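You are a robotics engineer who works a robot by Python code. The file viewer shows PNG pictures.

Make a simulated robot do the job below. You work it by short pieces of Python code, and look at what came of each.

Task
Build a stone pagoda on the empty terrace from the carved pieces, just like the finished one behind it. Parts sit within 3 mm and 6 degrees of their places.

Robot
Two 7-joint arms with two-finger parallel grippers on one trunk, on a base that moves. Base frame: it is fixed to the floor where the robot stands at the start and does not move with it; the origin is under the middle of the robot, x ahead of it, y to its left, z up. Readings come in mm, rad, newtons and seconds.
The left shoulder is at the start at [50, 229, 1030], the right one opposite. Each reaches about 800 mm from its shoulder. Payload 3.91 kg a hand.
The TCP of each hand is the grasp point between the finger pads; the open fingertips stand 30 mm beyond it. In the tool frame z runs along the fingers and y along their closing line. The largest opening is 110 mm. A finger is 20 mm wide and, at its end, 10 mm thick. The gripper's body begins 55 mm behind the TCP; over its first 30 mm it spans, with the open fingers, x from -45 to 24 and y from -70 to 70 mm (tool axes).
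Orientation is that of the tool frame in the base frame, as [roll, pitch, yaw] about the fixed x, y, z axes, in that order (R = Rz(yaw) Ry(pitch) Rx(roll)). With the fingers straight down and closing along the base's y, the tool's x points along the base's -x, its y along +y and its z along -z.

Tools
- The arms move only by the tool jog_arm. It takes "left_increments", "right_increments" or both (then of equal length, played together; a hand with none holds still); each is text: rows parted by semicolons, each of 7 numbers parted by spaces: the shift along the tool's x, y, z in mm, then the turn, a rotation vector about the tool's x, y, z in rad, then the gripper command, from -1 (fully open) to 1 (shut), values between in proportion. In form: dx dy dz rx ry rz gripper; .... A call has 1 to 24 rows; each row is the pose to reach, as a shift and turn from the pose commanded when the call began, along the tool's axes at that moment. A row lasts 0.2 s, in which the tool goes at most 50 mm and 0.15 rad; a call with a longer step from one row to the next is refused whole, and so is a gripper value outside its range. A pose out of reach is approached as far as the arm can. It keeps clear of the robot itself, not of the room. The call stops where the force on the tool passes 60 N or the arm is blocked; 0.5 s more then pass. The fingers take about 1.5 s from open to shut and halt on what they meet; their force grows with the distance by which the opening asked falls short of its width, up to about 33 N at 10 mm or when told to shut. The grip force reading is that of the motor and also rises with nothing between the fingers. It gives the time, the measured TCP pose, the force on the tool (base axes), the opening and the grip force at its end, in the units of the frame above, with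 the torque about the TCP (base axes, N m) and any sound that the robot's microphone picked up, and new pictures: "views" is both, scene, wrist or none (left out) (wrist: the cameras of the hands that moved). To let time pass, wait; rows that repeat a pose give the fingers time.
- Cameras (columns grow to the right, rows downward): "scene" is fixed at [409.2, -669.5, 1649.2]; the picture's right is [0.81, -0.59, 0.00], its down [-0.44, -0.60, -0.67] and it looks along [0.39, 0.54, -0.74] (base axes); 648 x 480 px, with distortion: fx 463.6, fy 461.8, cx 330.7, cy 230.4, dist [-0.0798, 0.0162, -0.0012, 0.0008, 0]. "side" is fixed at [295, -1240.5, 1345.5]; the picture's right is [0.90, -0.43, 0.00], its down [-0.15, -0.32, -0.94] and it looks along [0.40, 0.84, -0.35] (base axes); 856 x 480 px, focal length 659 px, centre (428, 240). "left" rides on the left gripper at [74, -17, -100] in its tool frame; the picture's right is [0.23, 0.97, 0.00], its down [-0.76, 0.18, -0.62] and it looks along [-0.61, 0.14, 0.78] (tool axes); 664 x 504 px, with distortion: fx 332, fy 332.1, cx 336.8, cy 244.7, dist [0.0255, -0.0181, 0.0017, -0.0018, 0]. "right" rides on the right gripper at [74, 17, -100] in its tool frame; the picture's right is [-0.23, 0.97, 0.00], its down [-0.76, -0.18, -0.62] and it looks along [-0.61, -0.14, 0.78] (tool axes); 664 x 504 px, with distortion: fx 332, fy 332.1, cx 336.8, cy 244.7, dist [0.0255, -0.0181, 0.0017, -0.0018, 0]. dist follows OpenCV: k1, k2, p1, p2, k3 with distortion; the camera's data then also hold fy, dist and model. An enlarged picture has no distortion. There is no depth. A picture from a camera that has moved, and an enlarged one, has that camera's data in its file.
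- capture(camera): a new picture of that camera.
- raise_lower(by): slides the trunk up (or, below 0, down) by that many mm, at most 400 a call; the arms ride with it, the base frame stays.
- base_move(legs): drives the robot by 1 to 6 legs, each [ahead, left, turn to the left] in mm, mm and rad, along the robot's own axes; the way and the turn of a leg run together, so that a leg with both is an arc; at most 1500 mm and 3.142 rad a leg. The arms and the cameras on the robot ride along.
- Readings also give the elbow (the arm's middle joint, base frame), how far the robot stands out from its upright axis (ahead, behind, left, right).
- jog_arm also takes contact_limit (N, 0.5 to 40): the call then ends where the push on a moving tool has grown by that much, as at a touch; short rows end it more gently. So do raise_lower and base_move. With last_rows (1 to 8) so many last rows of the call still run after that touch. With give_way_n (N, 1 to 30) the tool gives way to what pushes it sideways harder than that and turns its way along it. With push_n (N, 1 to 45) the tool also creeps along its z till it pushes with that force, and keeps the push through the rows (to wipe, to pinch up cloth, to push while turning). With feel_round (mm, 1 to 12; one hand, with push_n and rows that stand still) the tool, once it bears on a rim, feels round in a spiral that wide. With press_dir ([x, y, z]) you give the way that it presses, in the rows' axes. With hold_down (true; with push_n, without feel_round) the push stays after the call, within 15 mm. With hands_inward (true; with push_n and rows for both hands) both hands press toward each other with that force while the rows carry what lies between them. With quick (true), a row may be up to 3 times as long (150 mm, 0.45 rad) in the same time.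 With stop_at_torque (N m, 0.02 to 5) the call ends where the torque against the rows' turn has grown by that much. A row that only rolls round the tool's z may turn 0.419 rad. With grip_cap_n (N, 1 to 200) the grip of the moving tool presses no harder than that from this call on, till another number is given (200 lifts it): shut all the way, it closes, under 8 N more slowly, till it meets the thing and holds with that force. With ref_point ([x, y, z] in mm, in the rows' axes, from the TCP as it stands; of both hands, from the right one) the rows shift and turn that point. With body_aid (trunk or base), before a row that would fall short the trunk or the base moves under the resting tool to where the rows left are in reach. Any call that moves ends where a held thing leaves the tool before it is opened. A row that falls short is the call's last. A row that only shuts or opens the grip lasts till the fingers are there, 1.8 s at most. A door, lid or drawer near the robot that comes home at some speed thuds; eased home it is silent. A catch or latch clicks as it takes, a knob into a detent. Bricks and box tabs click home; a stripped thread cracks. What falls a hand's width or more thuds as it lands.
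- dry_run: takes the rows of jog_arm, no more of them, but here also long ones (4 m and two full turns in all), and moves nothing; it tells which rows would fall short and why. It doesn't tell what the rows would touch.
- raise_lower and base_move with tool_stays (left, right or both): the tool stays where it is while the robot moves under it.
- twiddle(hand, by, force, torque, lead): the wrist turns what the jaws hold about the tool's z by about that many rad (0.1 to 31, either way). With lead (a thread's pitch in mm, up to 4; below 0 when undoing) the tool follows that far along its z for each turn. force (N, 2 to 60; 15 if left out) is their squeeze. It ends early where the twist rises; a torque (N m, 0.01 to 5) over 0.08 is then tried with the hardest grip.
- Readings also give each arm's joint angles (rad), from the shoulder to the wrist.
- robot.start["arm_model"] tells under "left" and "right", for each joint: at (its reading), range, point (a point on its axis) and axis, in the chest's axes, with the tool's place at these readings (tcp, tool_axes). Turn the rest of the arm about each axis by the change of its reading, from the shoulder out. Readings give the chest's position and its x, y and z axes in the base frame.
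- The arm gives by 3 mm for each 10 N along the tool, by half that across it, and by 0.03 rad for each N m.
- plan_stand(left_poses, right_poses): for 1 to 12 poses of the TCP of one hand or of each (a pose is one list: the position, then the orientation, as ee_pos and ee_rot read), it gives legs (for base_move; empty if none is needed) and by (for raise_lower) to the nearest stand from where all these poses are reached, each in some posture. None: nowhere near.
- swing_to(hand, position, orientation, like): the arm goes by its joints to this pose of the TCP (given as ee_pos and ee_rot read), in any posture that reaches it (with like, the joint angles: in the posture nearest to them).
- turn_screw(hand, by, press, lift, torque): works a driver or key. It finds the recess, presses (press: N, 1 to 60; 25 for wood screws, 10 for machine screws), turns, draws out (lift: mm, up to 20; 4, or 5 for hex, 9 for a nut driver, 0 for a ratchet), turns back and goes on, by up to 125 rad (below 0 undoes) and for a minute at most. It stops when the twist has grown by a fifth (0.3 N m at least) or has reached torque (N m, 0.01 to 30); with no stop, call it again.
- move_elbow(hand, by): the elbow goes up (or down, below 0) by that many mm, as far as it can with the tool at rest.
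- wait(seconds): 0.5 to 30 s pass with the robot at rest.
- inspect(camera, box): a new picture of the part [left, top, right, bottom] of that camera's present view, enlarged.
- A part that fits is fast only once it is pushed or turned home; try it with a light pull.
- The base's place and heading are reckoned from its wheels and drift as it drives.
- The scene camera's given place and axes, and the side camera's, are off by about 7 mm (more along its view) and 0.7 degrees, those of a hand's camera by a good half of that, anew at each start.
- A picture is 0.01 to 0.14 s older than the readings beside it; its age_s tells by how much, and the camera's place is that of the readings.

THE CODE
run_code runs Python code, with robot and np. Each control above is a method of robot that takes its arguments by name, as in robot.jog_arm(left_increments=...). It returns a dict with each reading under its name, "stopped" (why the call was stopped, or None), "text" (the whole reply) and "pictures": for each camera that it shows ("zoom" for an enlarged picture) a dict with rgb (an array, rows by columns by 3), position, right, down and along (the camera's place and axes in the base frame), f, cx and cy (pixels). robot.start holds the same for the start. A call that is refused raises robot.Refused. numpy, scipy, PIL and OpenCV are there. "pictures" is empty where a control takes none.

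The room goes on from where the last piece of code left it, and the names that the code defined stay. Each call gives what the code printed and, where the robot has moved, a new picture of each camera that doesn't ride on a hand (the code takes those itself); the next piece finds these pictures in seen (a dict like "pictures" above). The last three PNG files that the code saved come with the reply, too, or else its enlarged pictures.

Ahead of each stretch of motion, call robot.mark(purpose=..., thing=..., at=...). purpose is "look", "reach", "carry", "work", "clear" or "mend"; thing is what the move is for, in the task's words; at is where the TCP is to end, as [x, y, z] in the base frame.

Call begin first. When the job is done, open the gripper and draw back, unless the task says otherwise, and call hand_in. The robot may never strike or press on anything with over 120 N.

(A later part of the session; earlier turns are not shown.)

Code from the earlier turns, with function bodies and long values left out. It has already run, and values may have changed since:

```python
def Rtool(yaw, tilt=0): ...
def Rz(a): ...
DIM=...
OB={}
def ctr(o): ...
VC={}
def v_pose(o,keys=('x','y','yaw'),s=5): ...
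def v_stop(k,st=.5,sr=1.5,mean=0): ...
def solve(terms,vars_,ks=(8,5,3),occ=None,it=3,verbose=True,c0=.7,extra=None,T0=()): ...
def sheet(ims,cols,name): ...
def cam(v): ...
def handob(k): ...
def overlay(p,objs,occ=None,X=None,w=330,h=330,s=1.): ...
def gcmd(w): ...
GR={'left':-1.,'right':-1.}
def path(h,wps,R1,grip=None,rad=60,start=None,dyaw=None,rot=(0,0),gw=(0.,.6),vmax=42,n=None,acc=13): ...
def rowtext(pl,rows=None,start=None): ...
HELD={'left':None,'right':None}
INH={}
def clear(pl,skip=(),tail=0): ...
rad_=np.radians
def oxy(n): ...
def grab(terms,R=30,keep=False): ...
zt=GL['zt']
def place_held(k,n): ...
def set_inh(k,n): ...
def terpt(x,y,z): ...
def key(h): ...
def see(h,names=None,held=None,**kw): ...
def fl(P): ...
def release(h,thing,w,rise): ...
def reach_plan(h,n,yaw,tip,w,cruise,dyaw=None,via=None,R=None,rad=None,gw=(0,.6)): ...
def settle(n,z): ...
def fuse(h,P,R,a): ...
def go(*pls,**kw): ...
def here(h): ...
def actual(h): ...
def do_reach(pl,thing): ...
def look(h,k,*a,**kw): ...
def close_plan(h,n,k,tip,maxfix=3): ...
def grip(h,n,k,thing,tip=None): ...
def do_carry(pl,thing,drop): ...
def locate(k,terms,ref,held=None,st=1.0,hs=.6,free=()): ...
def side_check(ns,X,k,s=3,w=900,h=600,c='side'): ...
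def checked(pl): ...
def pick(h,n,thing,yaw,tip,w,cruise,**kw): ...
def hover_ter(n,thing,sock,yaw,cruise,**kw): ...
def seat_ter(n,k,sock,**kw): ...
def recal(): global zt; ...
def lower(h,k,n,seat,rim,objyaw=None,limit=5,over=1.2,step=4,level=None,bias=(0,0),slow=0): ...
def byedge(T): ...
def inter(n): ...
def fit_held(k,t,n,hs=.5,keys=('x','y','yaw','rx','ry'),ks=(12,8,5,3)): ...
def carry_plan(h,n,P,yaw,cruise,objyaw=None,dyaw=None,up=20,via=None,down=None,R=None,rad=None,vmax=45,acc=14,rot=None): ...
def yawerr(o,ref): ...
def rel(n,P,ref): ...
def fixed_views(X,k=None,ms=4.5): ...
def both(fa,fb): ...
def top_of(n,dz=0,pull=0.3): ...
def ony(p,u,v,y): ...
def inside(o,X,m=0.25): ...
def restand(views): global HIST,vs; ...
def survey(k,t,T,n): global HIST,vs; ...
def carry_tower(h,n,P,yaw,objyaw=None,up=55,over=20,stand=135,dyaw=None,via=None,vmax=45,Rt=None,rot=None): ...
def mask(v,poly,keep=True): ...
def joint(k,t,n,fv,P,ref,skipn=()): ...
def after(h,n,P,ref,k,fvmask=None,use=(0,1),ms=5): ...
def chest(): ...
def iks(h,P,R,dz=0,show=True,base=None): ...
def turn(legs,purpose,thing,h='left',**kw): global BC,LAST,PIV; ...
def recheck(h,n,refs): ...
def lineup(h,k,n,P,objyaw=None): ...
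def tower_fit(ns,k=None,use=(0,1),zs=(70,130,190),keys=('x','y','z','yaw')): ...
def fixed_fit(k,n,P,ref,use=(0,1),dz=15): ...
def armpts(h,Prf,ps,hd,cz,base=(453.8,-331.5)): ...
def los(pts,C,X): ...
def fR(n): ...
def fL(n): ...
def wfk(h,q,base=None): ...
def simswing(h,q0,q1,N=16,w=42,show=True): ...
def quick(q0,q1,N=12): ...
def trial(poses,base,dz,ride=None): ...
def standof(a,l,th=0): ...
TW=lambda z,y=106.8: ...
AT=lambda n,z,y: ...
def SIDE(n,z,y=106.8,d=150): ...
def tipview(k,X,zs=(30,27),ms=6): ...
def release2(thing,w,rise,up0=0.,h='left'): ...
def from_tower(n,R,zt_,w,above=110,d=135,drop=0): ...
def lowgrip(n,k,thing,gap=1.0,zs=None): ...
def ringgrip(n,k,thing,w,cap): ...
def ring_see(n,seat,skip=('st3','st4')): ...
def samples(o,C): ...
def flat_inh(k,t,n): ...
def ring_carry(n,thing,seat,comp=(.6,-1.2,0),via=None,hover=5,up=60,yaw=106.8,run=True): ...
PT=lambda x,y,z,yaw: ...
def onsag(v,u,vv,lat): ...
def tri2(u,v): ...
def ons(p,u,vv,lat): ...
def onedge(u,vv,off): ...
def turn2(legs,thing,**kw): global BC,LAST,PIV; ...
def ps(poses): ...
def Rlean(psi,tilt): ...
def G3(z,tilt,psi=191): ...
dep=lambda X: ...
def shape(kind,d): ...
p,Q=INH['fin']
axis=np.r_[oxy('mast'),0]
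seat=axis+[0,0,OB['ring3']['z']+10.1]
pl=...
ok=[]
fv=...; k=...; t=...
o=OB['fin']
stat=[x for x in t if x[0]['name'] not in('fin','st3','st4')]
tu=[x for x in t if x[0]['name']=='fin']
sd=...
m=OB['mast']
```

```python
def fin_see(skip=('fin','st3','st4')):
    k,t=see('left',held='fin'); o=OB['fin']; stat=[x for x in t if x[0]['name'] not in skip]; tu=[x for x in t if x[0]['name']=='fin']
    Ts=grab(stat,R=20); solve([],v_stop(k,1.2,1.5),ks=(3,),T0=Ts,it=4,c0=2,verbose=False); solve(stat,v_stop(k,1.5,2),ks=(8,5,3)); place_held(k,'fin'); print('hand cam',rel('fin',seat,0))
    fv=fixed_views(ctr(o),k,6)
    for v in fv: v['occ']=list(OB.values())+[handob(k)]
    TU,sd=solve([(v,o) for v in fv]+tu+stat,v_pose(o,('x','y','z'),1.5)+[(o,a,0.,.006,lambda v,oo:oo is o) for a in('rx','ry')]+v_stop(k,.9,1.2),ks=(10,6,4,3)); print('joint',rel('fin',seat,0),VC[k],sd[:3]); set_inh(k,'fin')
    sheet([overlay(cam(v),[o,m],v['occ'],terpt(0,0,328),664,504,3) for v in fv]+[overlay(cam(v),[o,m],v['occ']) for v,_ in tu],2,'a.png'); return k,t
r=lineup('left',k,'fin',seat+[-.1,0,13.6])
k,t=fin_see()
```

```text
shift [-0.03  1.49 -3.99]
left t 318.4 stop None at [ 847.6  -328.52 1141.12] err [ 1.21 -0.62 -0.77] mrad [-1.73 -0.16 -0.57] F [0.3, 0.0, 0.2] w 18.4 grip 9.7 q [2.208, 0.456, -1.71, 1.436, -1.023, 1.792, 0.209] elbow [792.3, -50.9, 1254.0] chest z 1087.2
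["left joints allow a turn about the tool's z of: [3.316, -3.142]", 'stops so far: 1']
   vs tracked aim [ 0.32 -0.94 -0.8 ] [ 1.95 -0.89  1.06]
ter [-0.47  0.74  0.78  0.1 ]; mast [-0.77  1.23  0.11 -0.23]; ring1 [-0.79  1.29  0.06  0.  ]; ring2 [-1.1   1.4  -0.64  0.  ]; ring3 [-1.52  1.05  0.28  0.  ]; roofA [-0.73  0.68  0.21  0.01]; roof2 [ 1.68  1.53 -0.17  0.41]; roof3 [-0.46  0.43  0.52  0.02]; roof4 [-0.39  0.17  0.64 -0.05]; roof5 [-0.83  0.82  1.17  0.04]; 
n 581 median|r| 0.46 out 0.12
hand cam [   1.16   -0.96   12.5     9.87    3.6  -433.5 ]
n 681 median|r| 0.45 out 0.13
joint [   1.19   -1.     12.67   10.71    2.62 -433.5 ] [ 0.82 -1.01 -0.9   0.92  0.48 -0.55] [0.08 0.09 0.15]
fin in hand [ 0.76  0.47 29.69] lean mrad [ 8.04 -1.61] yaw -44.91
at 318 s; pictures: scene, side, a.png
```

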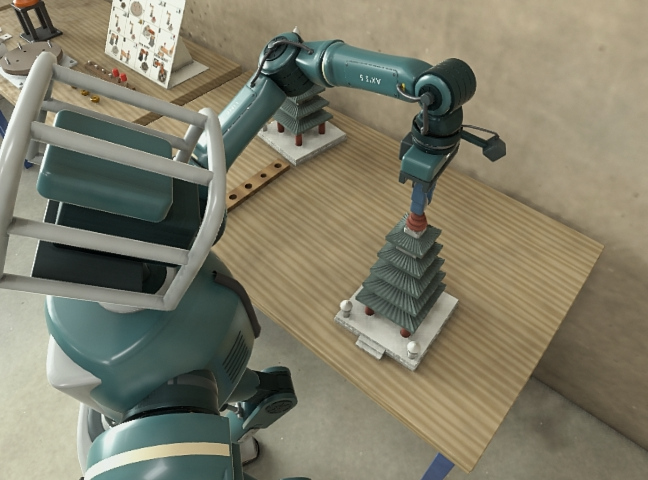

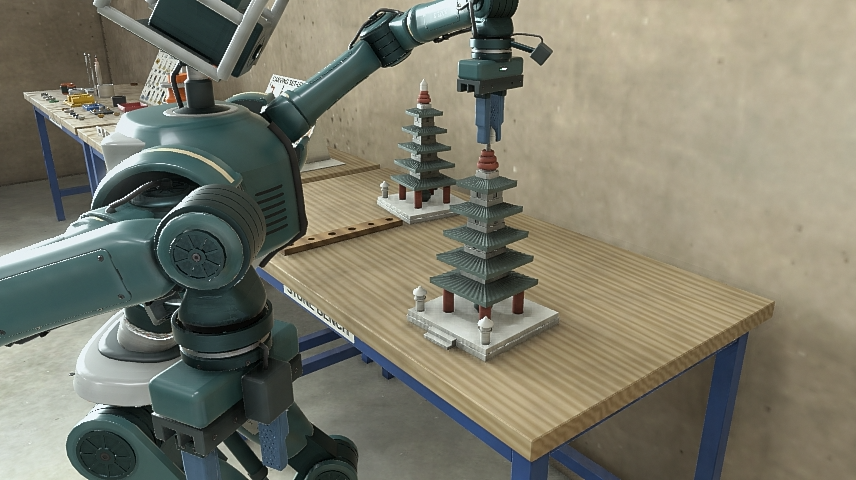

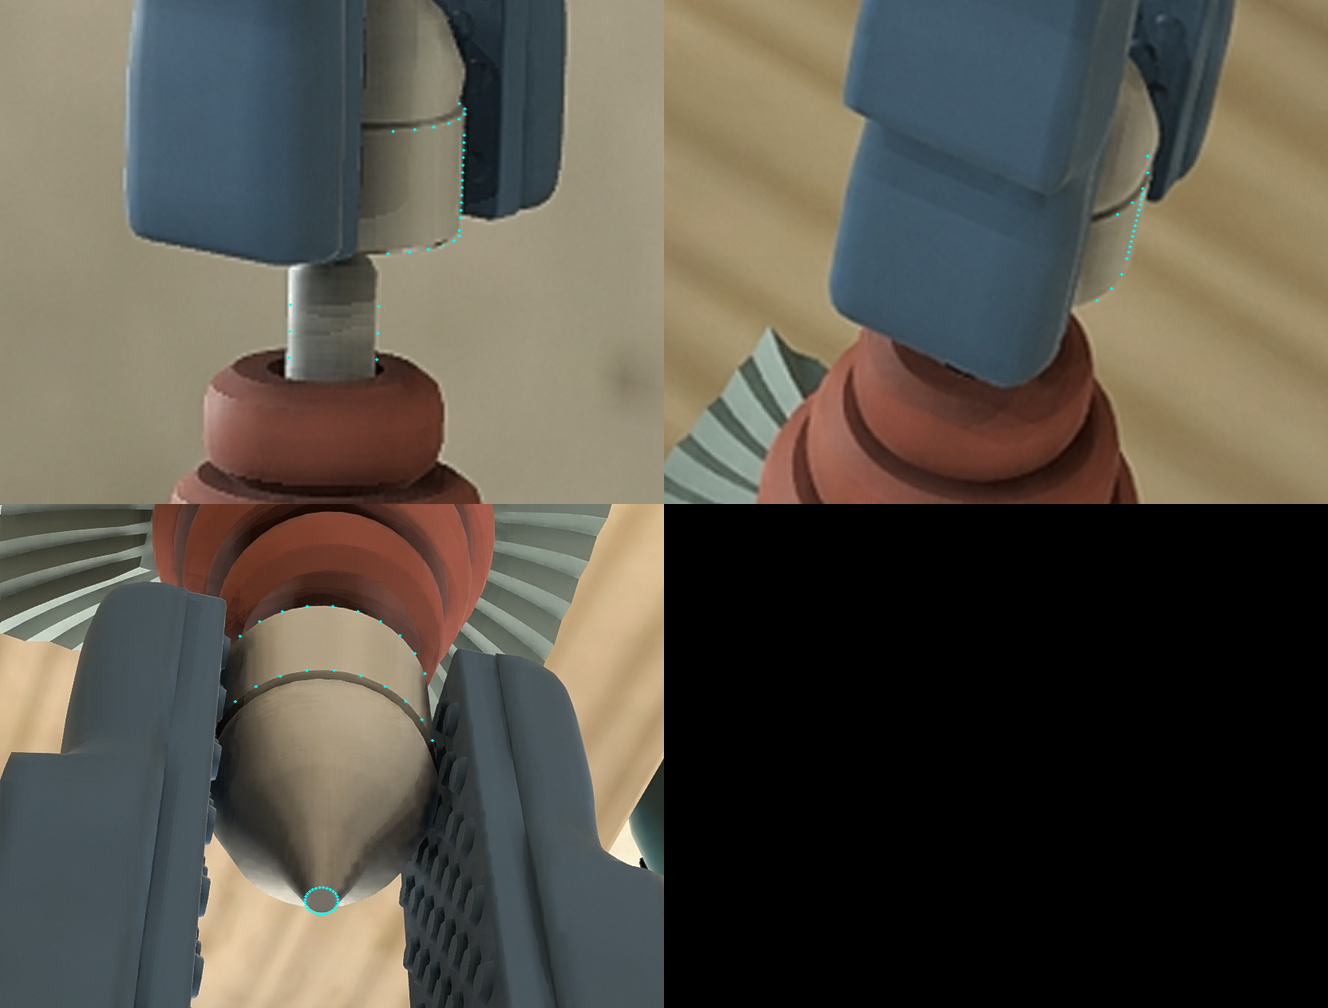

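```python
r=lineup('left',k,'fin',seat+[-.3,.2,12.7])
k,t=fin_see()
```

```text
shift [-1.49  1.2   0.03]
left t 319.1 stop None at [ 847.39 -325.92 1140.32] err [ 1.23  1.78 -0.68] mrad [-1.34  0.46  0.24] F [0.2, 1.0, -0.4] w 18.4 grip 10.3 q [2.21, 0.463, -1.709, 1.447, -1.021, 1.791, 0.216] elbow [794.4, -44.9, 1255.2] chest z 1087.2
["left joints allow a turn about the tool's z of: [3.316, -3.142]", 'stops so far: 1']
   vs tracked aim [ 1.49  0.74 -1.38] [ 1.37 -0.62  0.74]
ter [-0.52  0.91  0.9   0.15]; mast [-0.74  1.55  0.04 -0.25]; ring1 [-0.55  1.66 -0.05  0.  ]; ring2 [-0.84  1.66 -0.42  0.  ]; ring3 [-1.17  1.32  0.58  0.  ]; roofA [-0.74  1.1   0.24  0.02]; roof2 [-0.64  1.    0.24 -0.06]; roof3 [-0.43  0.9   0.31 -0.13]; roof4 [-0.24  0.6   0.58 -0.05]; roof5 [-0.62  1.19  1.16  0.07]; 
n 585 median|r| 0.44 out 0.12
hand cam [  -0.3     0.32   12.01   10.73    2.96 -432.97]
n 679 median|r| 0.44 out 0.11
joint [  -0.14    0.19   12.36   11.78    1.96 -432.97] [ 0.54 -1.34 -0.9   0.64 -0.53 -0.82] [0.08 0.08 0.14]
fin in hand [ 0.88  0.4  29.49] lean mrad [ 8.43 -0.04] yaw -44.93
at 319 s; pictures: scene, side, a.png
```

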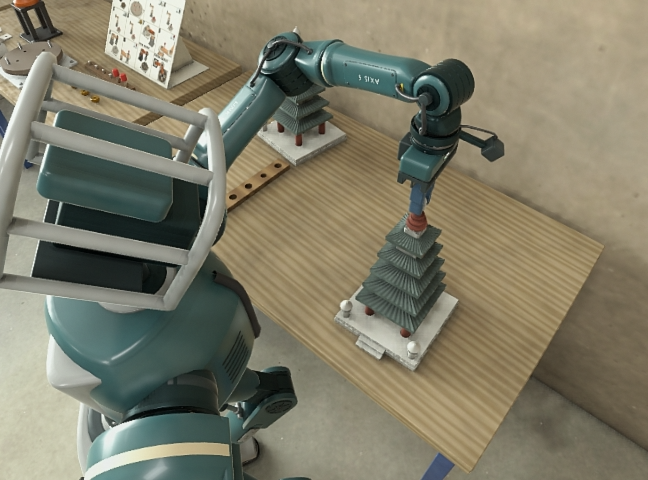

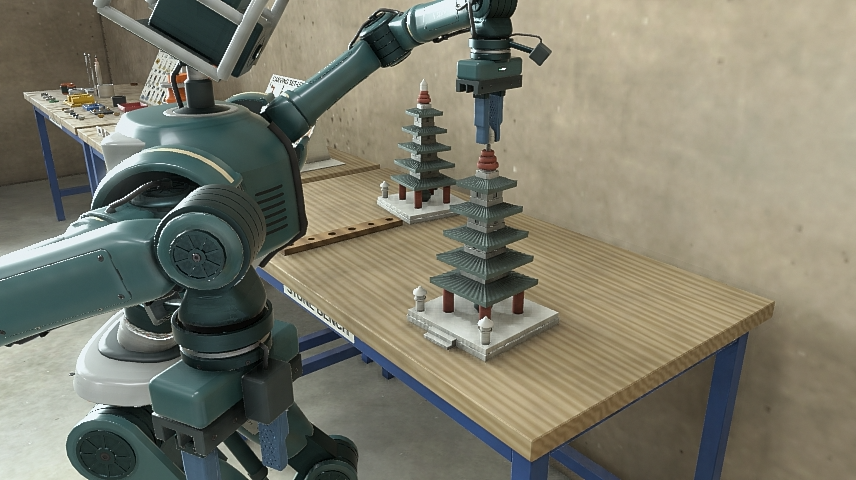

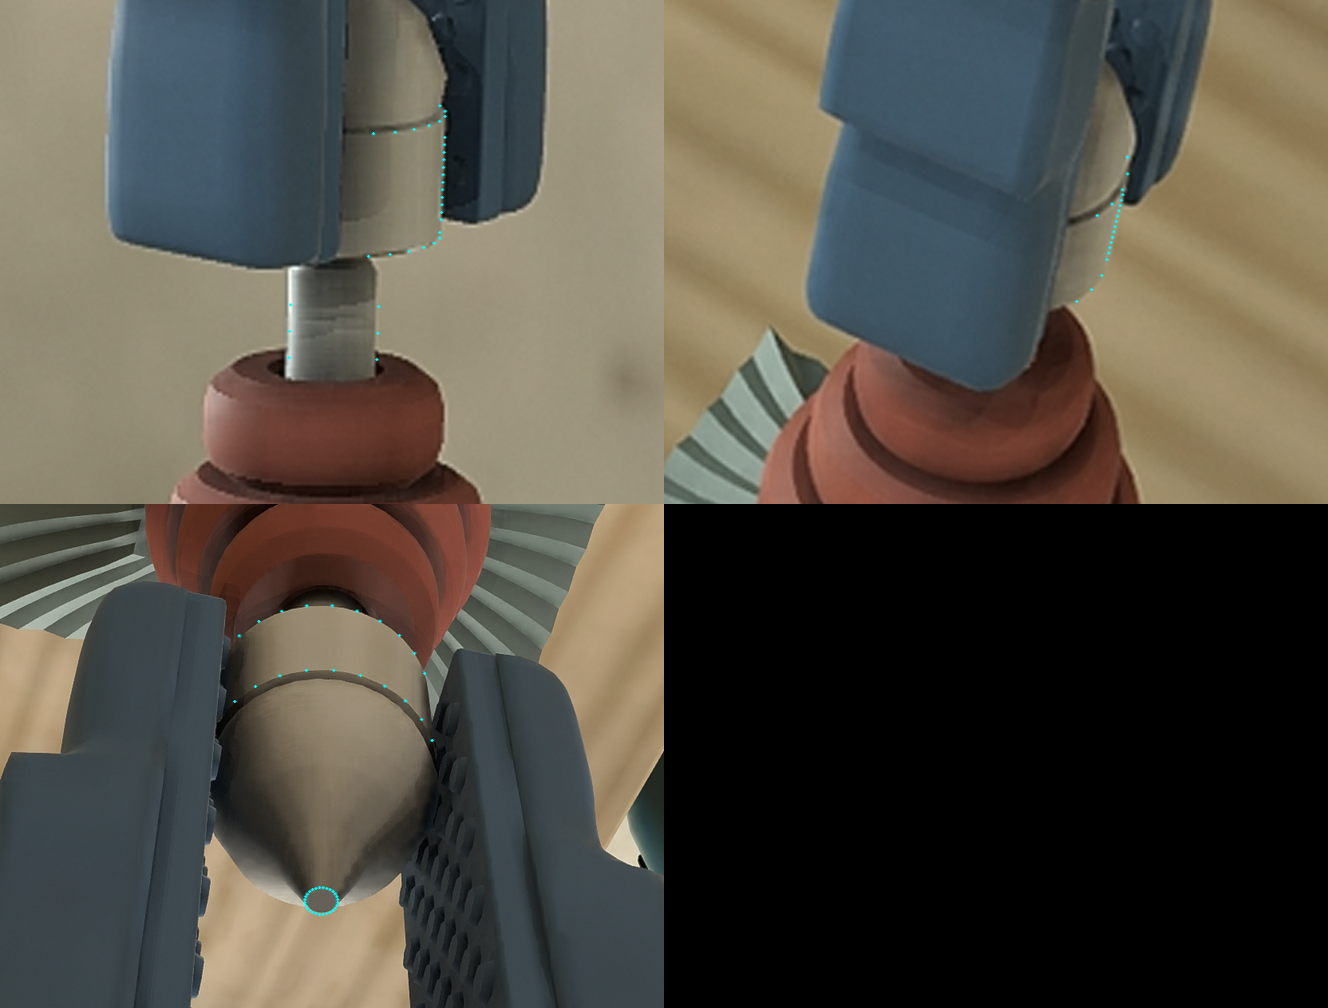

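```python
r=lower('left',k,'fin',seat,11.0,objyaw=None,limit=4,over=1.2,step=2.5,level=False,bias=(-.35,.35),slow=1)
k,t=fin_see(skip=('fin','st3','st4','mast','ring3'))
```

```text
shift [ -0.21   0.16 -12.36] turn mrad [0. 0. 0.]
left t 321.1 stop None at [ 847.59 -326.9  1128.62] err [1.57 0.57 1.72] mrad [-1.51 -0.2  -0.55] F [-0.1, 0.0, 0.1] w 18.4 grip 10.0 q [2.192, 0.473, -1.716, 1.478, -1.035, 1.766, 0.227] elbow [795.1, -41.2, 1254.1] chest z 1087.2
["left joints allow a turn about the tool's z of: [3.316, -3.142]", 'stops so far: 1']
   vs tracked aim [ 1.45 -0.58  0.89] [ 0.96 -0.44  0.52]
ter [0.27 1.79 0.05 0.08]; ring1 [-0.19  2.51 -0.55  0.  ]; ring2 [-0.6   2.45 -0.49  0.  ]; roofA [-0.03  1.89 -0.3  -0.03]; roof2 [ 2.02  2.56 -0.11  0.28]; roof3 [ 0.28  1.73 -0.29 -0.23]; roof4 [ 0.45  1.2  -0.24 -0.12]; roof5 [ 0.47  0.47  0.17 -0.03]; 
n 450 median|r| 0.43 out 0.15
hand cam [  -0.49    1.39   -0.21    5.63    0.03 -433.1 ]
n 516 median|r| 0.49 out 0.12
joint [  -0.34    1.02    0.33    9.81    1.39 -433.1 ] [-0.43 -0.78  0.15 -3.96 -1.12  1.2 ] [0.1  0.1  0.14]
fin in hand [ 0.98  0.37 29.27] lean mrad [11.02  0.17] yaw -44.96
at 321 s; pictures: scene, side, a.png
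```

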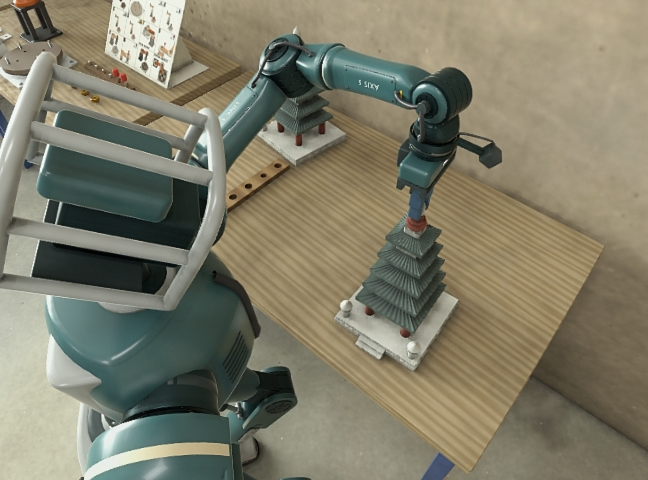

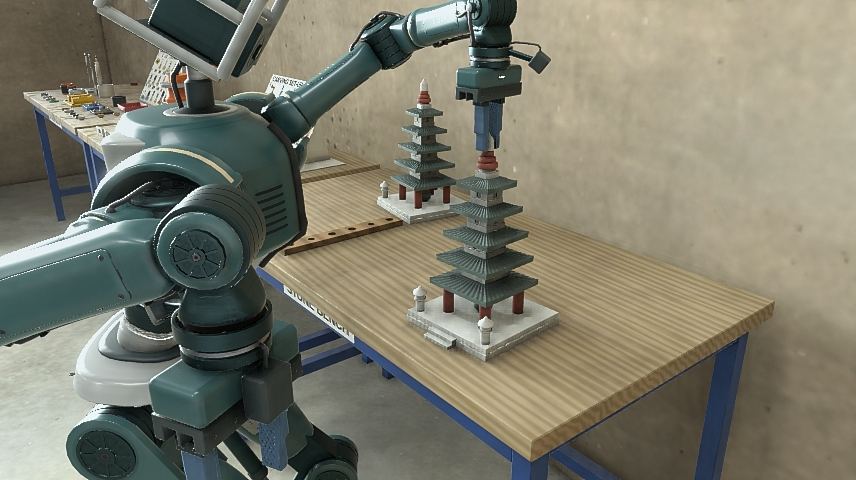

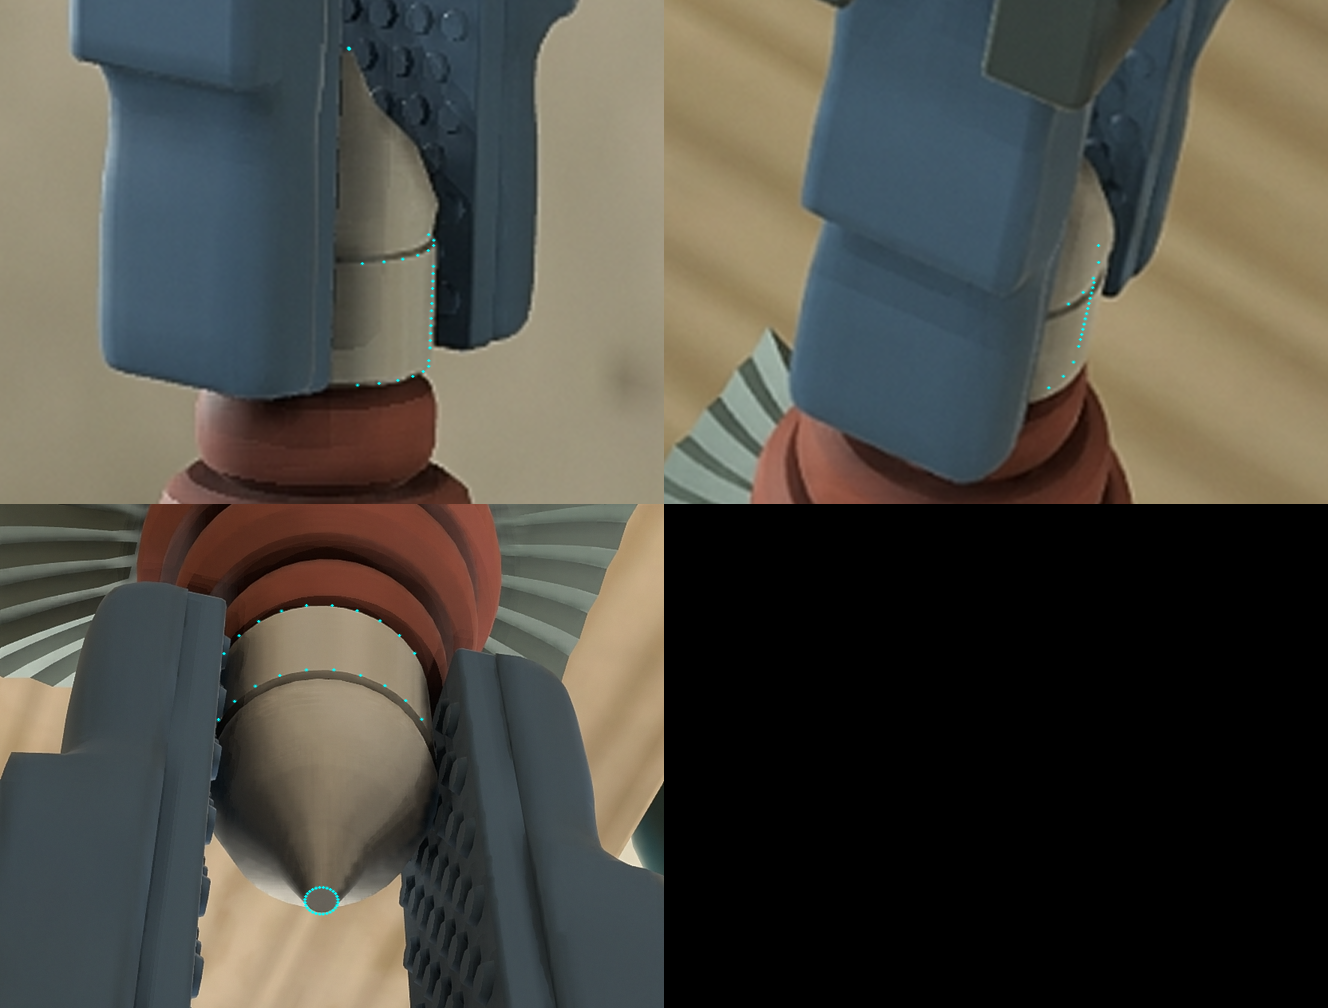

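```python
settle('fin',zt+317.6); OB['fin']['yaw']=0.; HELD['left']=None
S=here('left'); g=gcmd(44); GR['left']=g; S1=(S[0]+[0,0,.5],S[1])
pl=path('left',[S1[0]+[0,0,62],np.array([800,-130,1180.]),np.array([790,-70,1130.])],Rtool(rad_(115)),grip=gcmd(90),start=S1,rad=[(22,50),(50,30)],rot=(70,0),gw=(.15,.8),vmax=36); pl['start']=S; pl['rows'].insert(0,(S1[0],S[1],g))
clear(pl); checked(pl)
robot.mark(purpose='clear',thing='finial',at=fl(pl['rows'][-1][0])); r=go(pl); assert not r['stopped']
V=tower_fit(['roofA','roof2','roof3','roof4','roof5'],None,zs=(100,170,240))
V2=tower_fit(['mast','ring1','ring2','ring3','fin'],None,zs=(305,),keys=('x','y','z'))
sheet([overlay(cam(v),[OB[n] for n in ['roof5','mast','ring1','ring2','ring3','fin']],v['occ'],terpt(0,0,308),664,504,1.4) for v in V2],2,'a.png')
```

```text
left 14 rows; near: {'fing-fin': (11.9, 0), 'fing-ring3': (12.6, 0), 'fing-ring2': (14.5, 0), 'fing-mast': (17.5, 0.5), 'fing-ring1': (21.7, 0), 'fing-roof5': (38.5, 0)}
left t 324.8 stop None at [ 790.1   -70.53 1129.6 ] err [ 0.1  -0.53 -0.4 ] mrad [-5.07  3.27  0.24] F [-0.1, -0.7, 0.7] w 90.3 grip 0.0 q [2.562, 1.269, -1.838, 2.058, -0.96, 2.018, 0.19] elbow [712.6, 176.0, 1178.3] chest z 1088.3
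["left joints allow a turn about the tool's z of: [3.142, -2.793]", 'stops so far: 1']
   vs tracked aim [ 0.1  -0.53 -0.4 ] [-5.07  3.27  0.24]
n 2543 median|r| 0.3 out 0.06
   roofA [ 0.37  0.72 75.76  0.    0.    3.14]
   roof2 [  0.5   -0.15 120.6    0.     0.    -4.4 ]
   roof3 [  0.46  -0.61 165.59   0.     0.     1.59]
   roof4 [  0.03   0.19 210.73   0.     0.     1.71]
   roof5 [ -0.45  -0.27 255.67   0.     0.    -0.31]
n 532 median|r| 0.42 out 0.06
   mast [ -0.03  -0.15 272.74   0.     0.    -3.47]
   ring1 [  -0.38   -0.44  287.49    0.      0.   -292.58]
   ring2 [  -0.64   -0.23  297.31    0.      0.   -292.58]
   ring3 [  -0.48   -0.8   307.5     0.      0.   -292.58]
   fin [  -0.02   -0.36  317.74    0.      0.   -292.58]
at 325 s; pictures: scene, side, a.png
```

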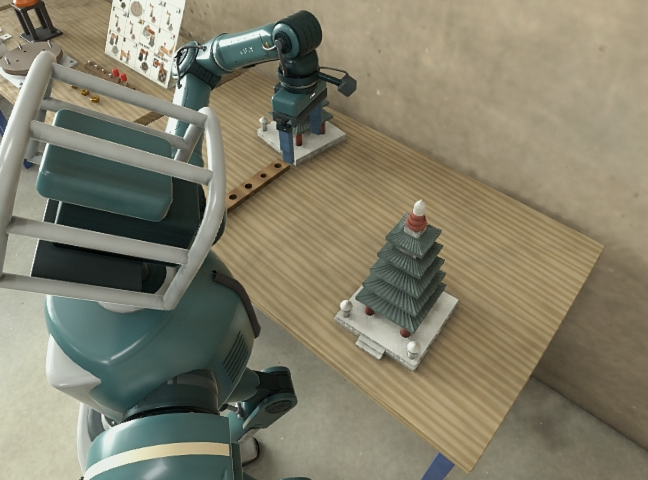

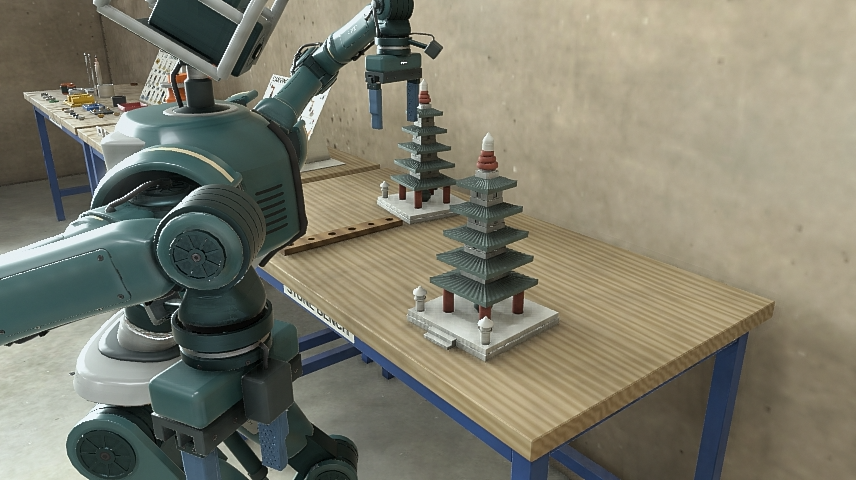

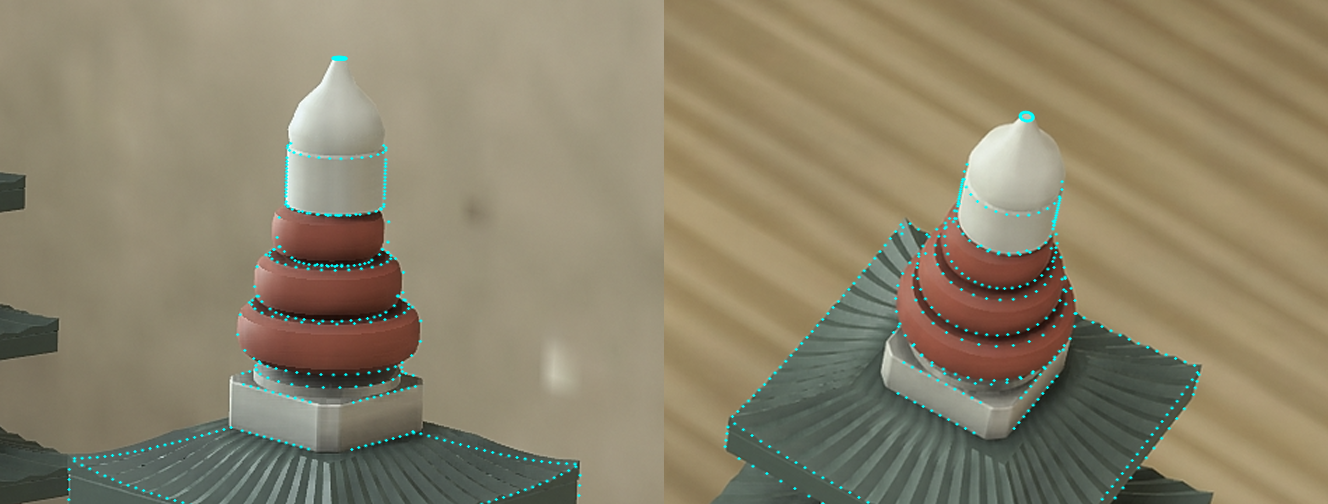

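```python
V3=tower_fit(['p1','p2','p4','L1','L2','urn'],None,zs=(40,),keys=('x','y','z')) if False else None
ty=Rz(OB['ter']['yaw']); before={n:np.array([OB[n][a] for a in 'xyz']) for n in ('ter','p1','p2','p3','p4','L1','L2','urn','st1','st2','st3','st4')}
Vs=fixed_views(terpt(-40,0,35),None,5)+fixed_views(terpt(0,0,150),None,5)[:1]+fixed_views(terpt(0,0,230),None,5)[:1]
vv=[]
for n in ('p1','p2','p4','L1','L2'): vv+=v_pose(OB[n],('x','y'),.7)
solve([(v,OB[n]) for v in Vs[:2] for n in ('p1','p2','p4','L1','L2')],vv,ks=(4,3),it=2)
for n in ('p1','p2','p3','p4','L1','L2','urn'): print(n,(ty.T@(np.array([OB[n][a] for a in 'xyz'])-terpt(0,0,0))).round(1),'moved',(np.array([OB[n][a] for a in 'xyz'])-before[n]).round(1))
print({a:round(float(DIM['ter'][a]),1) for a in('p','l')})
a=robot.inspect(camera='side',box=[395,120,575,370])['pictures']['zoom']['rgb']; b=robot.inspect(camera='side',box=[365,70,480,230])['pictures']['zoom']['rgb']
sheet([a,b,overlay(cam(Vs[0]),list(OB.values()),Vs[0]['occ']),overlay(cam(Vs[2]),list(OB.values()),Vs[2]['occ'])],2,'a.png')
```

```text
n 488 median|r| 0.23 out 0.03
p1 [-43.6  44.5  11.7] moved [0.  0.2 0. ]
p2 [-43.6 -44.7  11.6] moved [-0.1 -0.   0. ]
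p3 [43.6 43.5 11.7] moved [0. 0. 0.]
p4 [ 44.1 -43.9  11.7] moved [ 0.3 -0.1  0. ]
L1 [-79.8  80.4  11.5] moved [0.1 0.1 0. ]
L2 [-79.6 -79.7  11.5] moved [0.4 0.2 0. ]
urn [ 0.3  0.2 11.7] moved [0. 0. 0.]
{'p': 44.0, 'l': 80.0}
at 325 s; pictures: a.png
```

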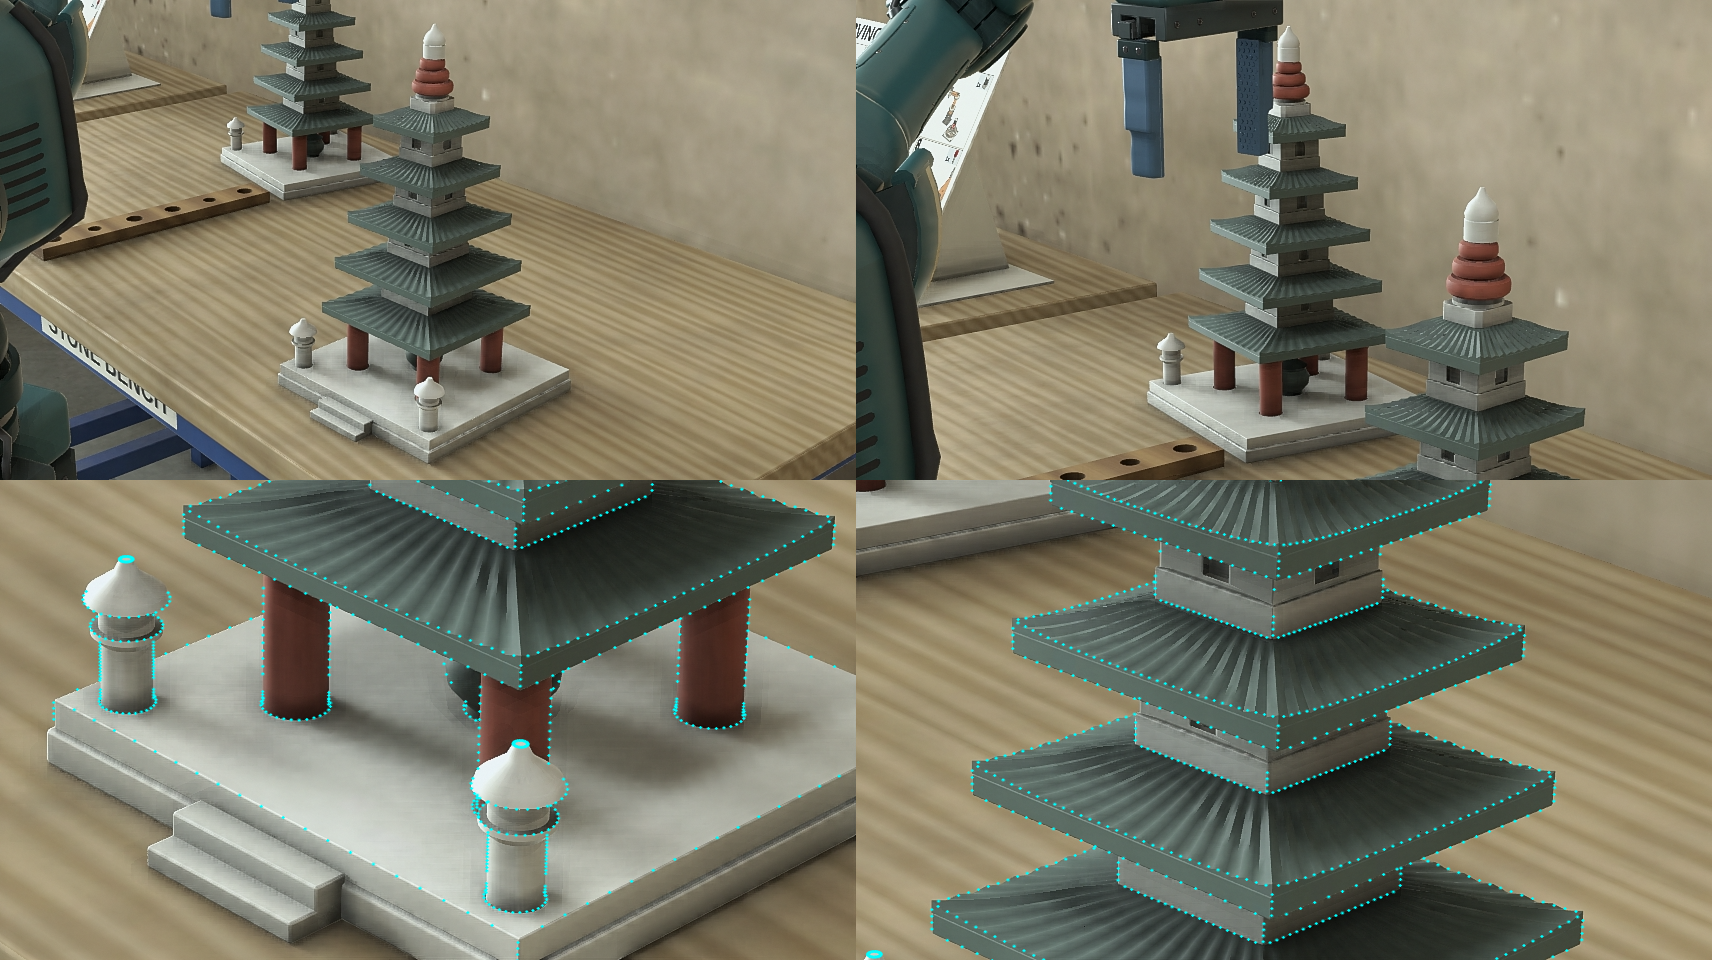

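Request:
hand_in()

```text
Handed in.
```

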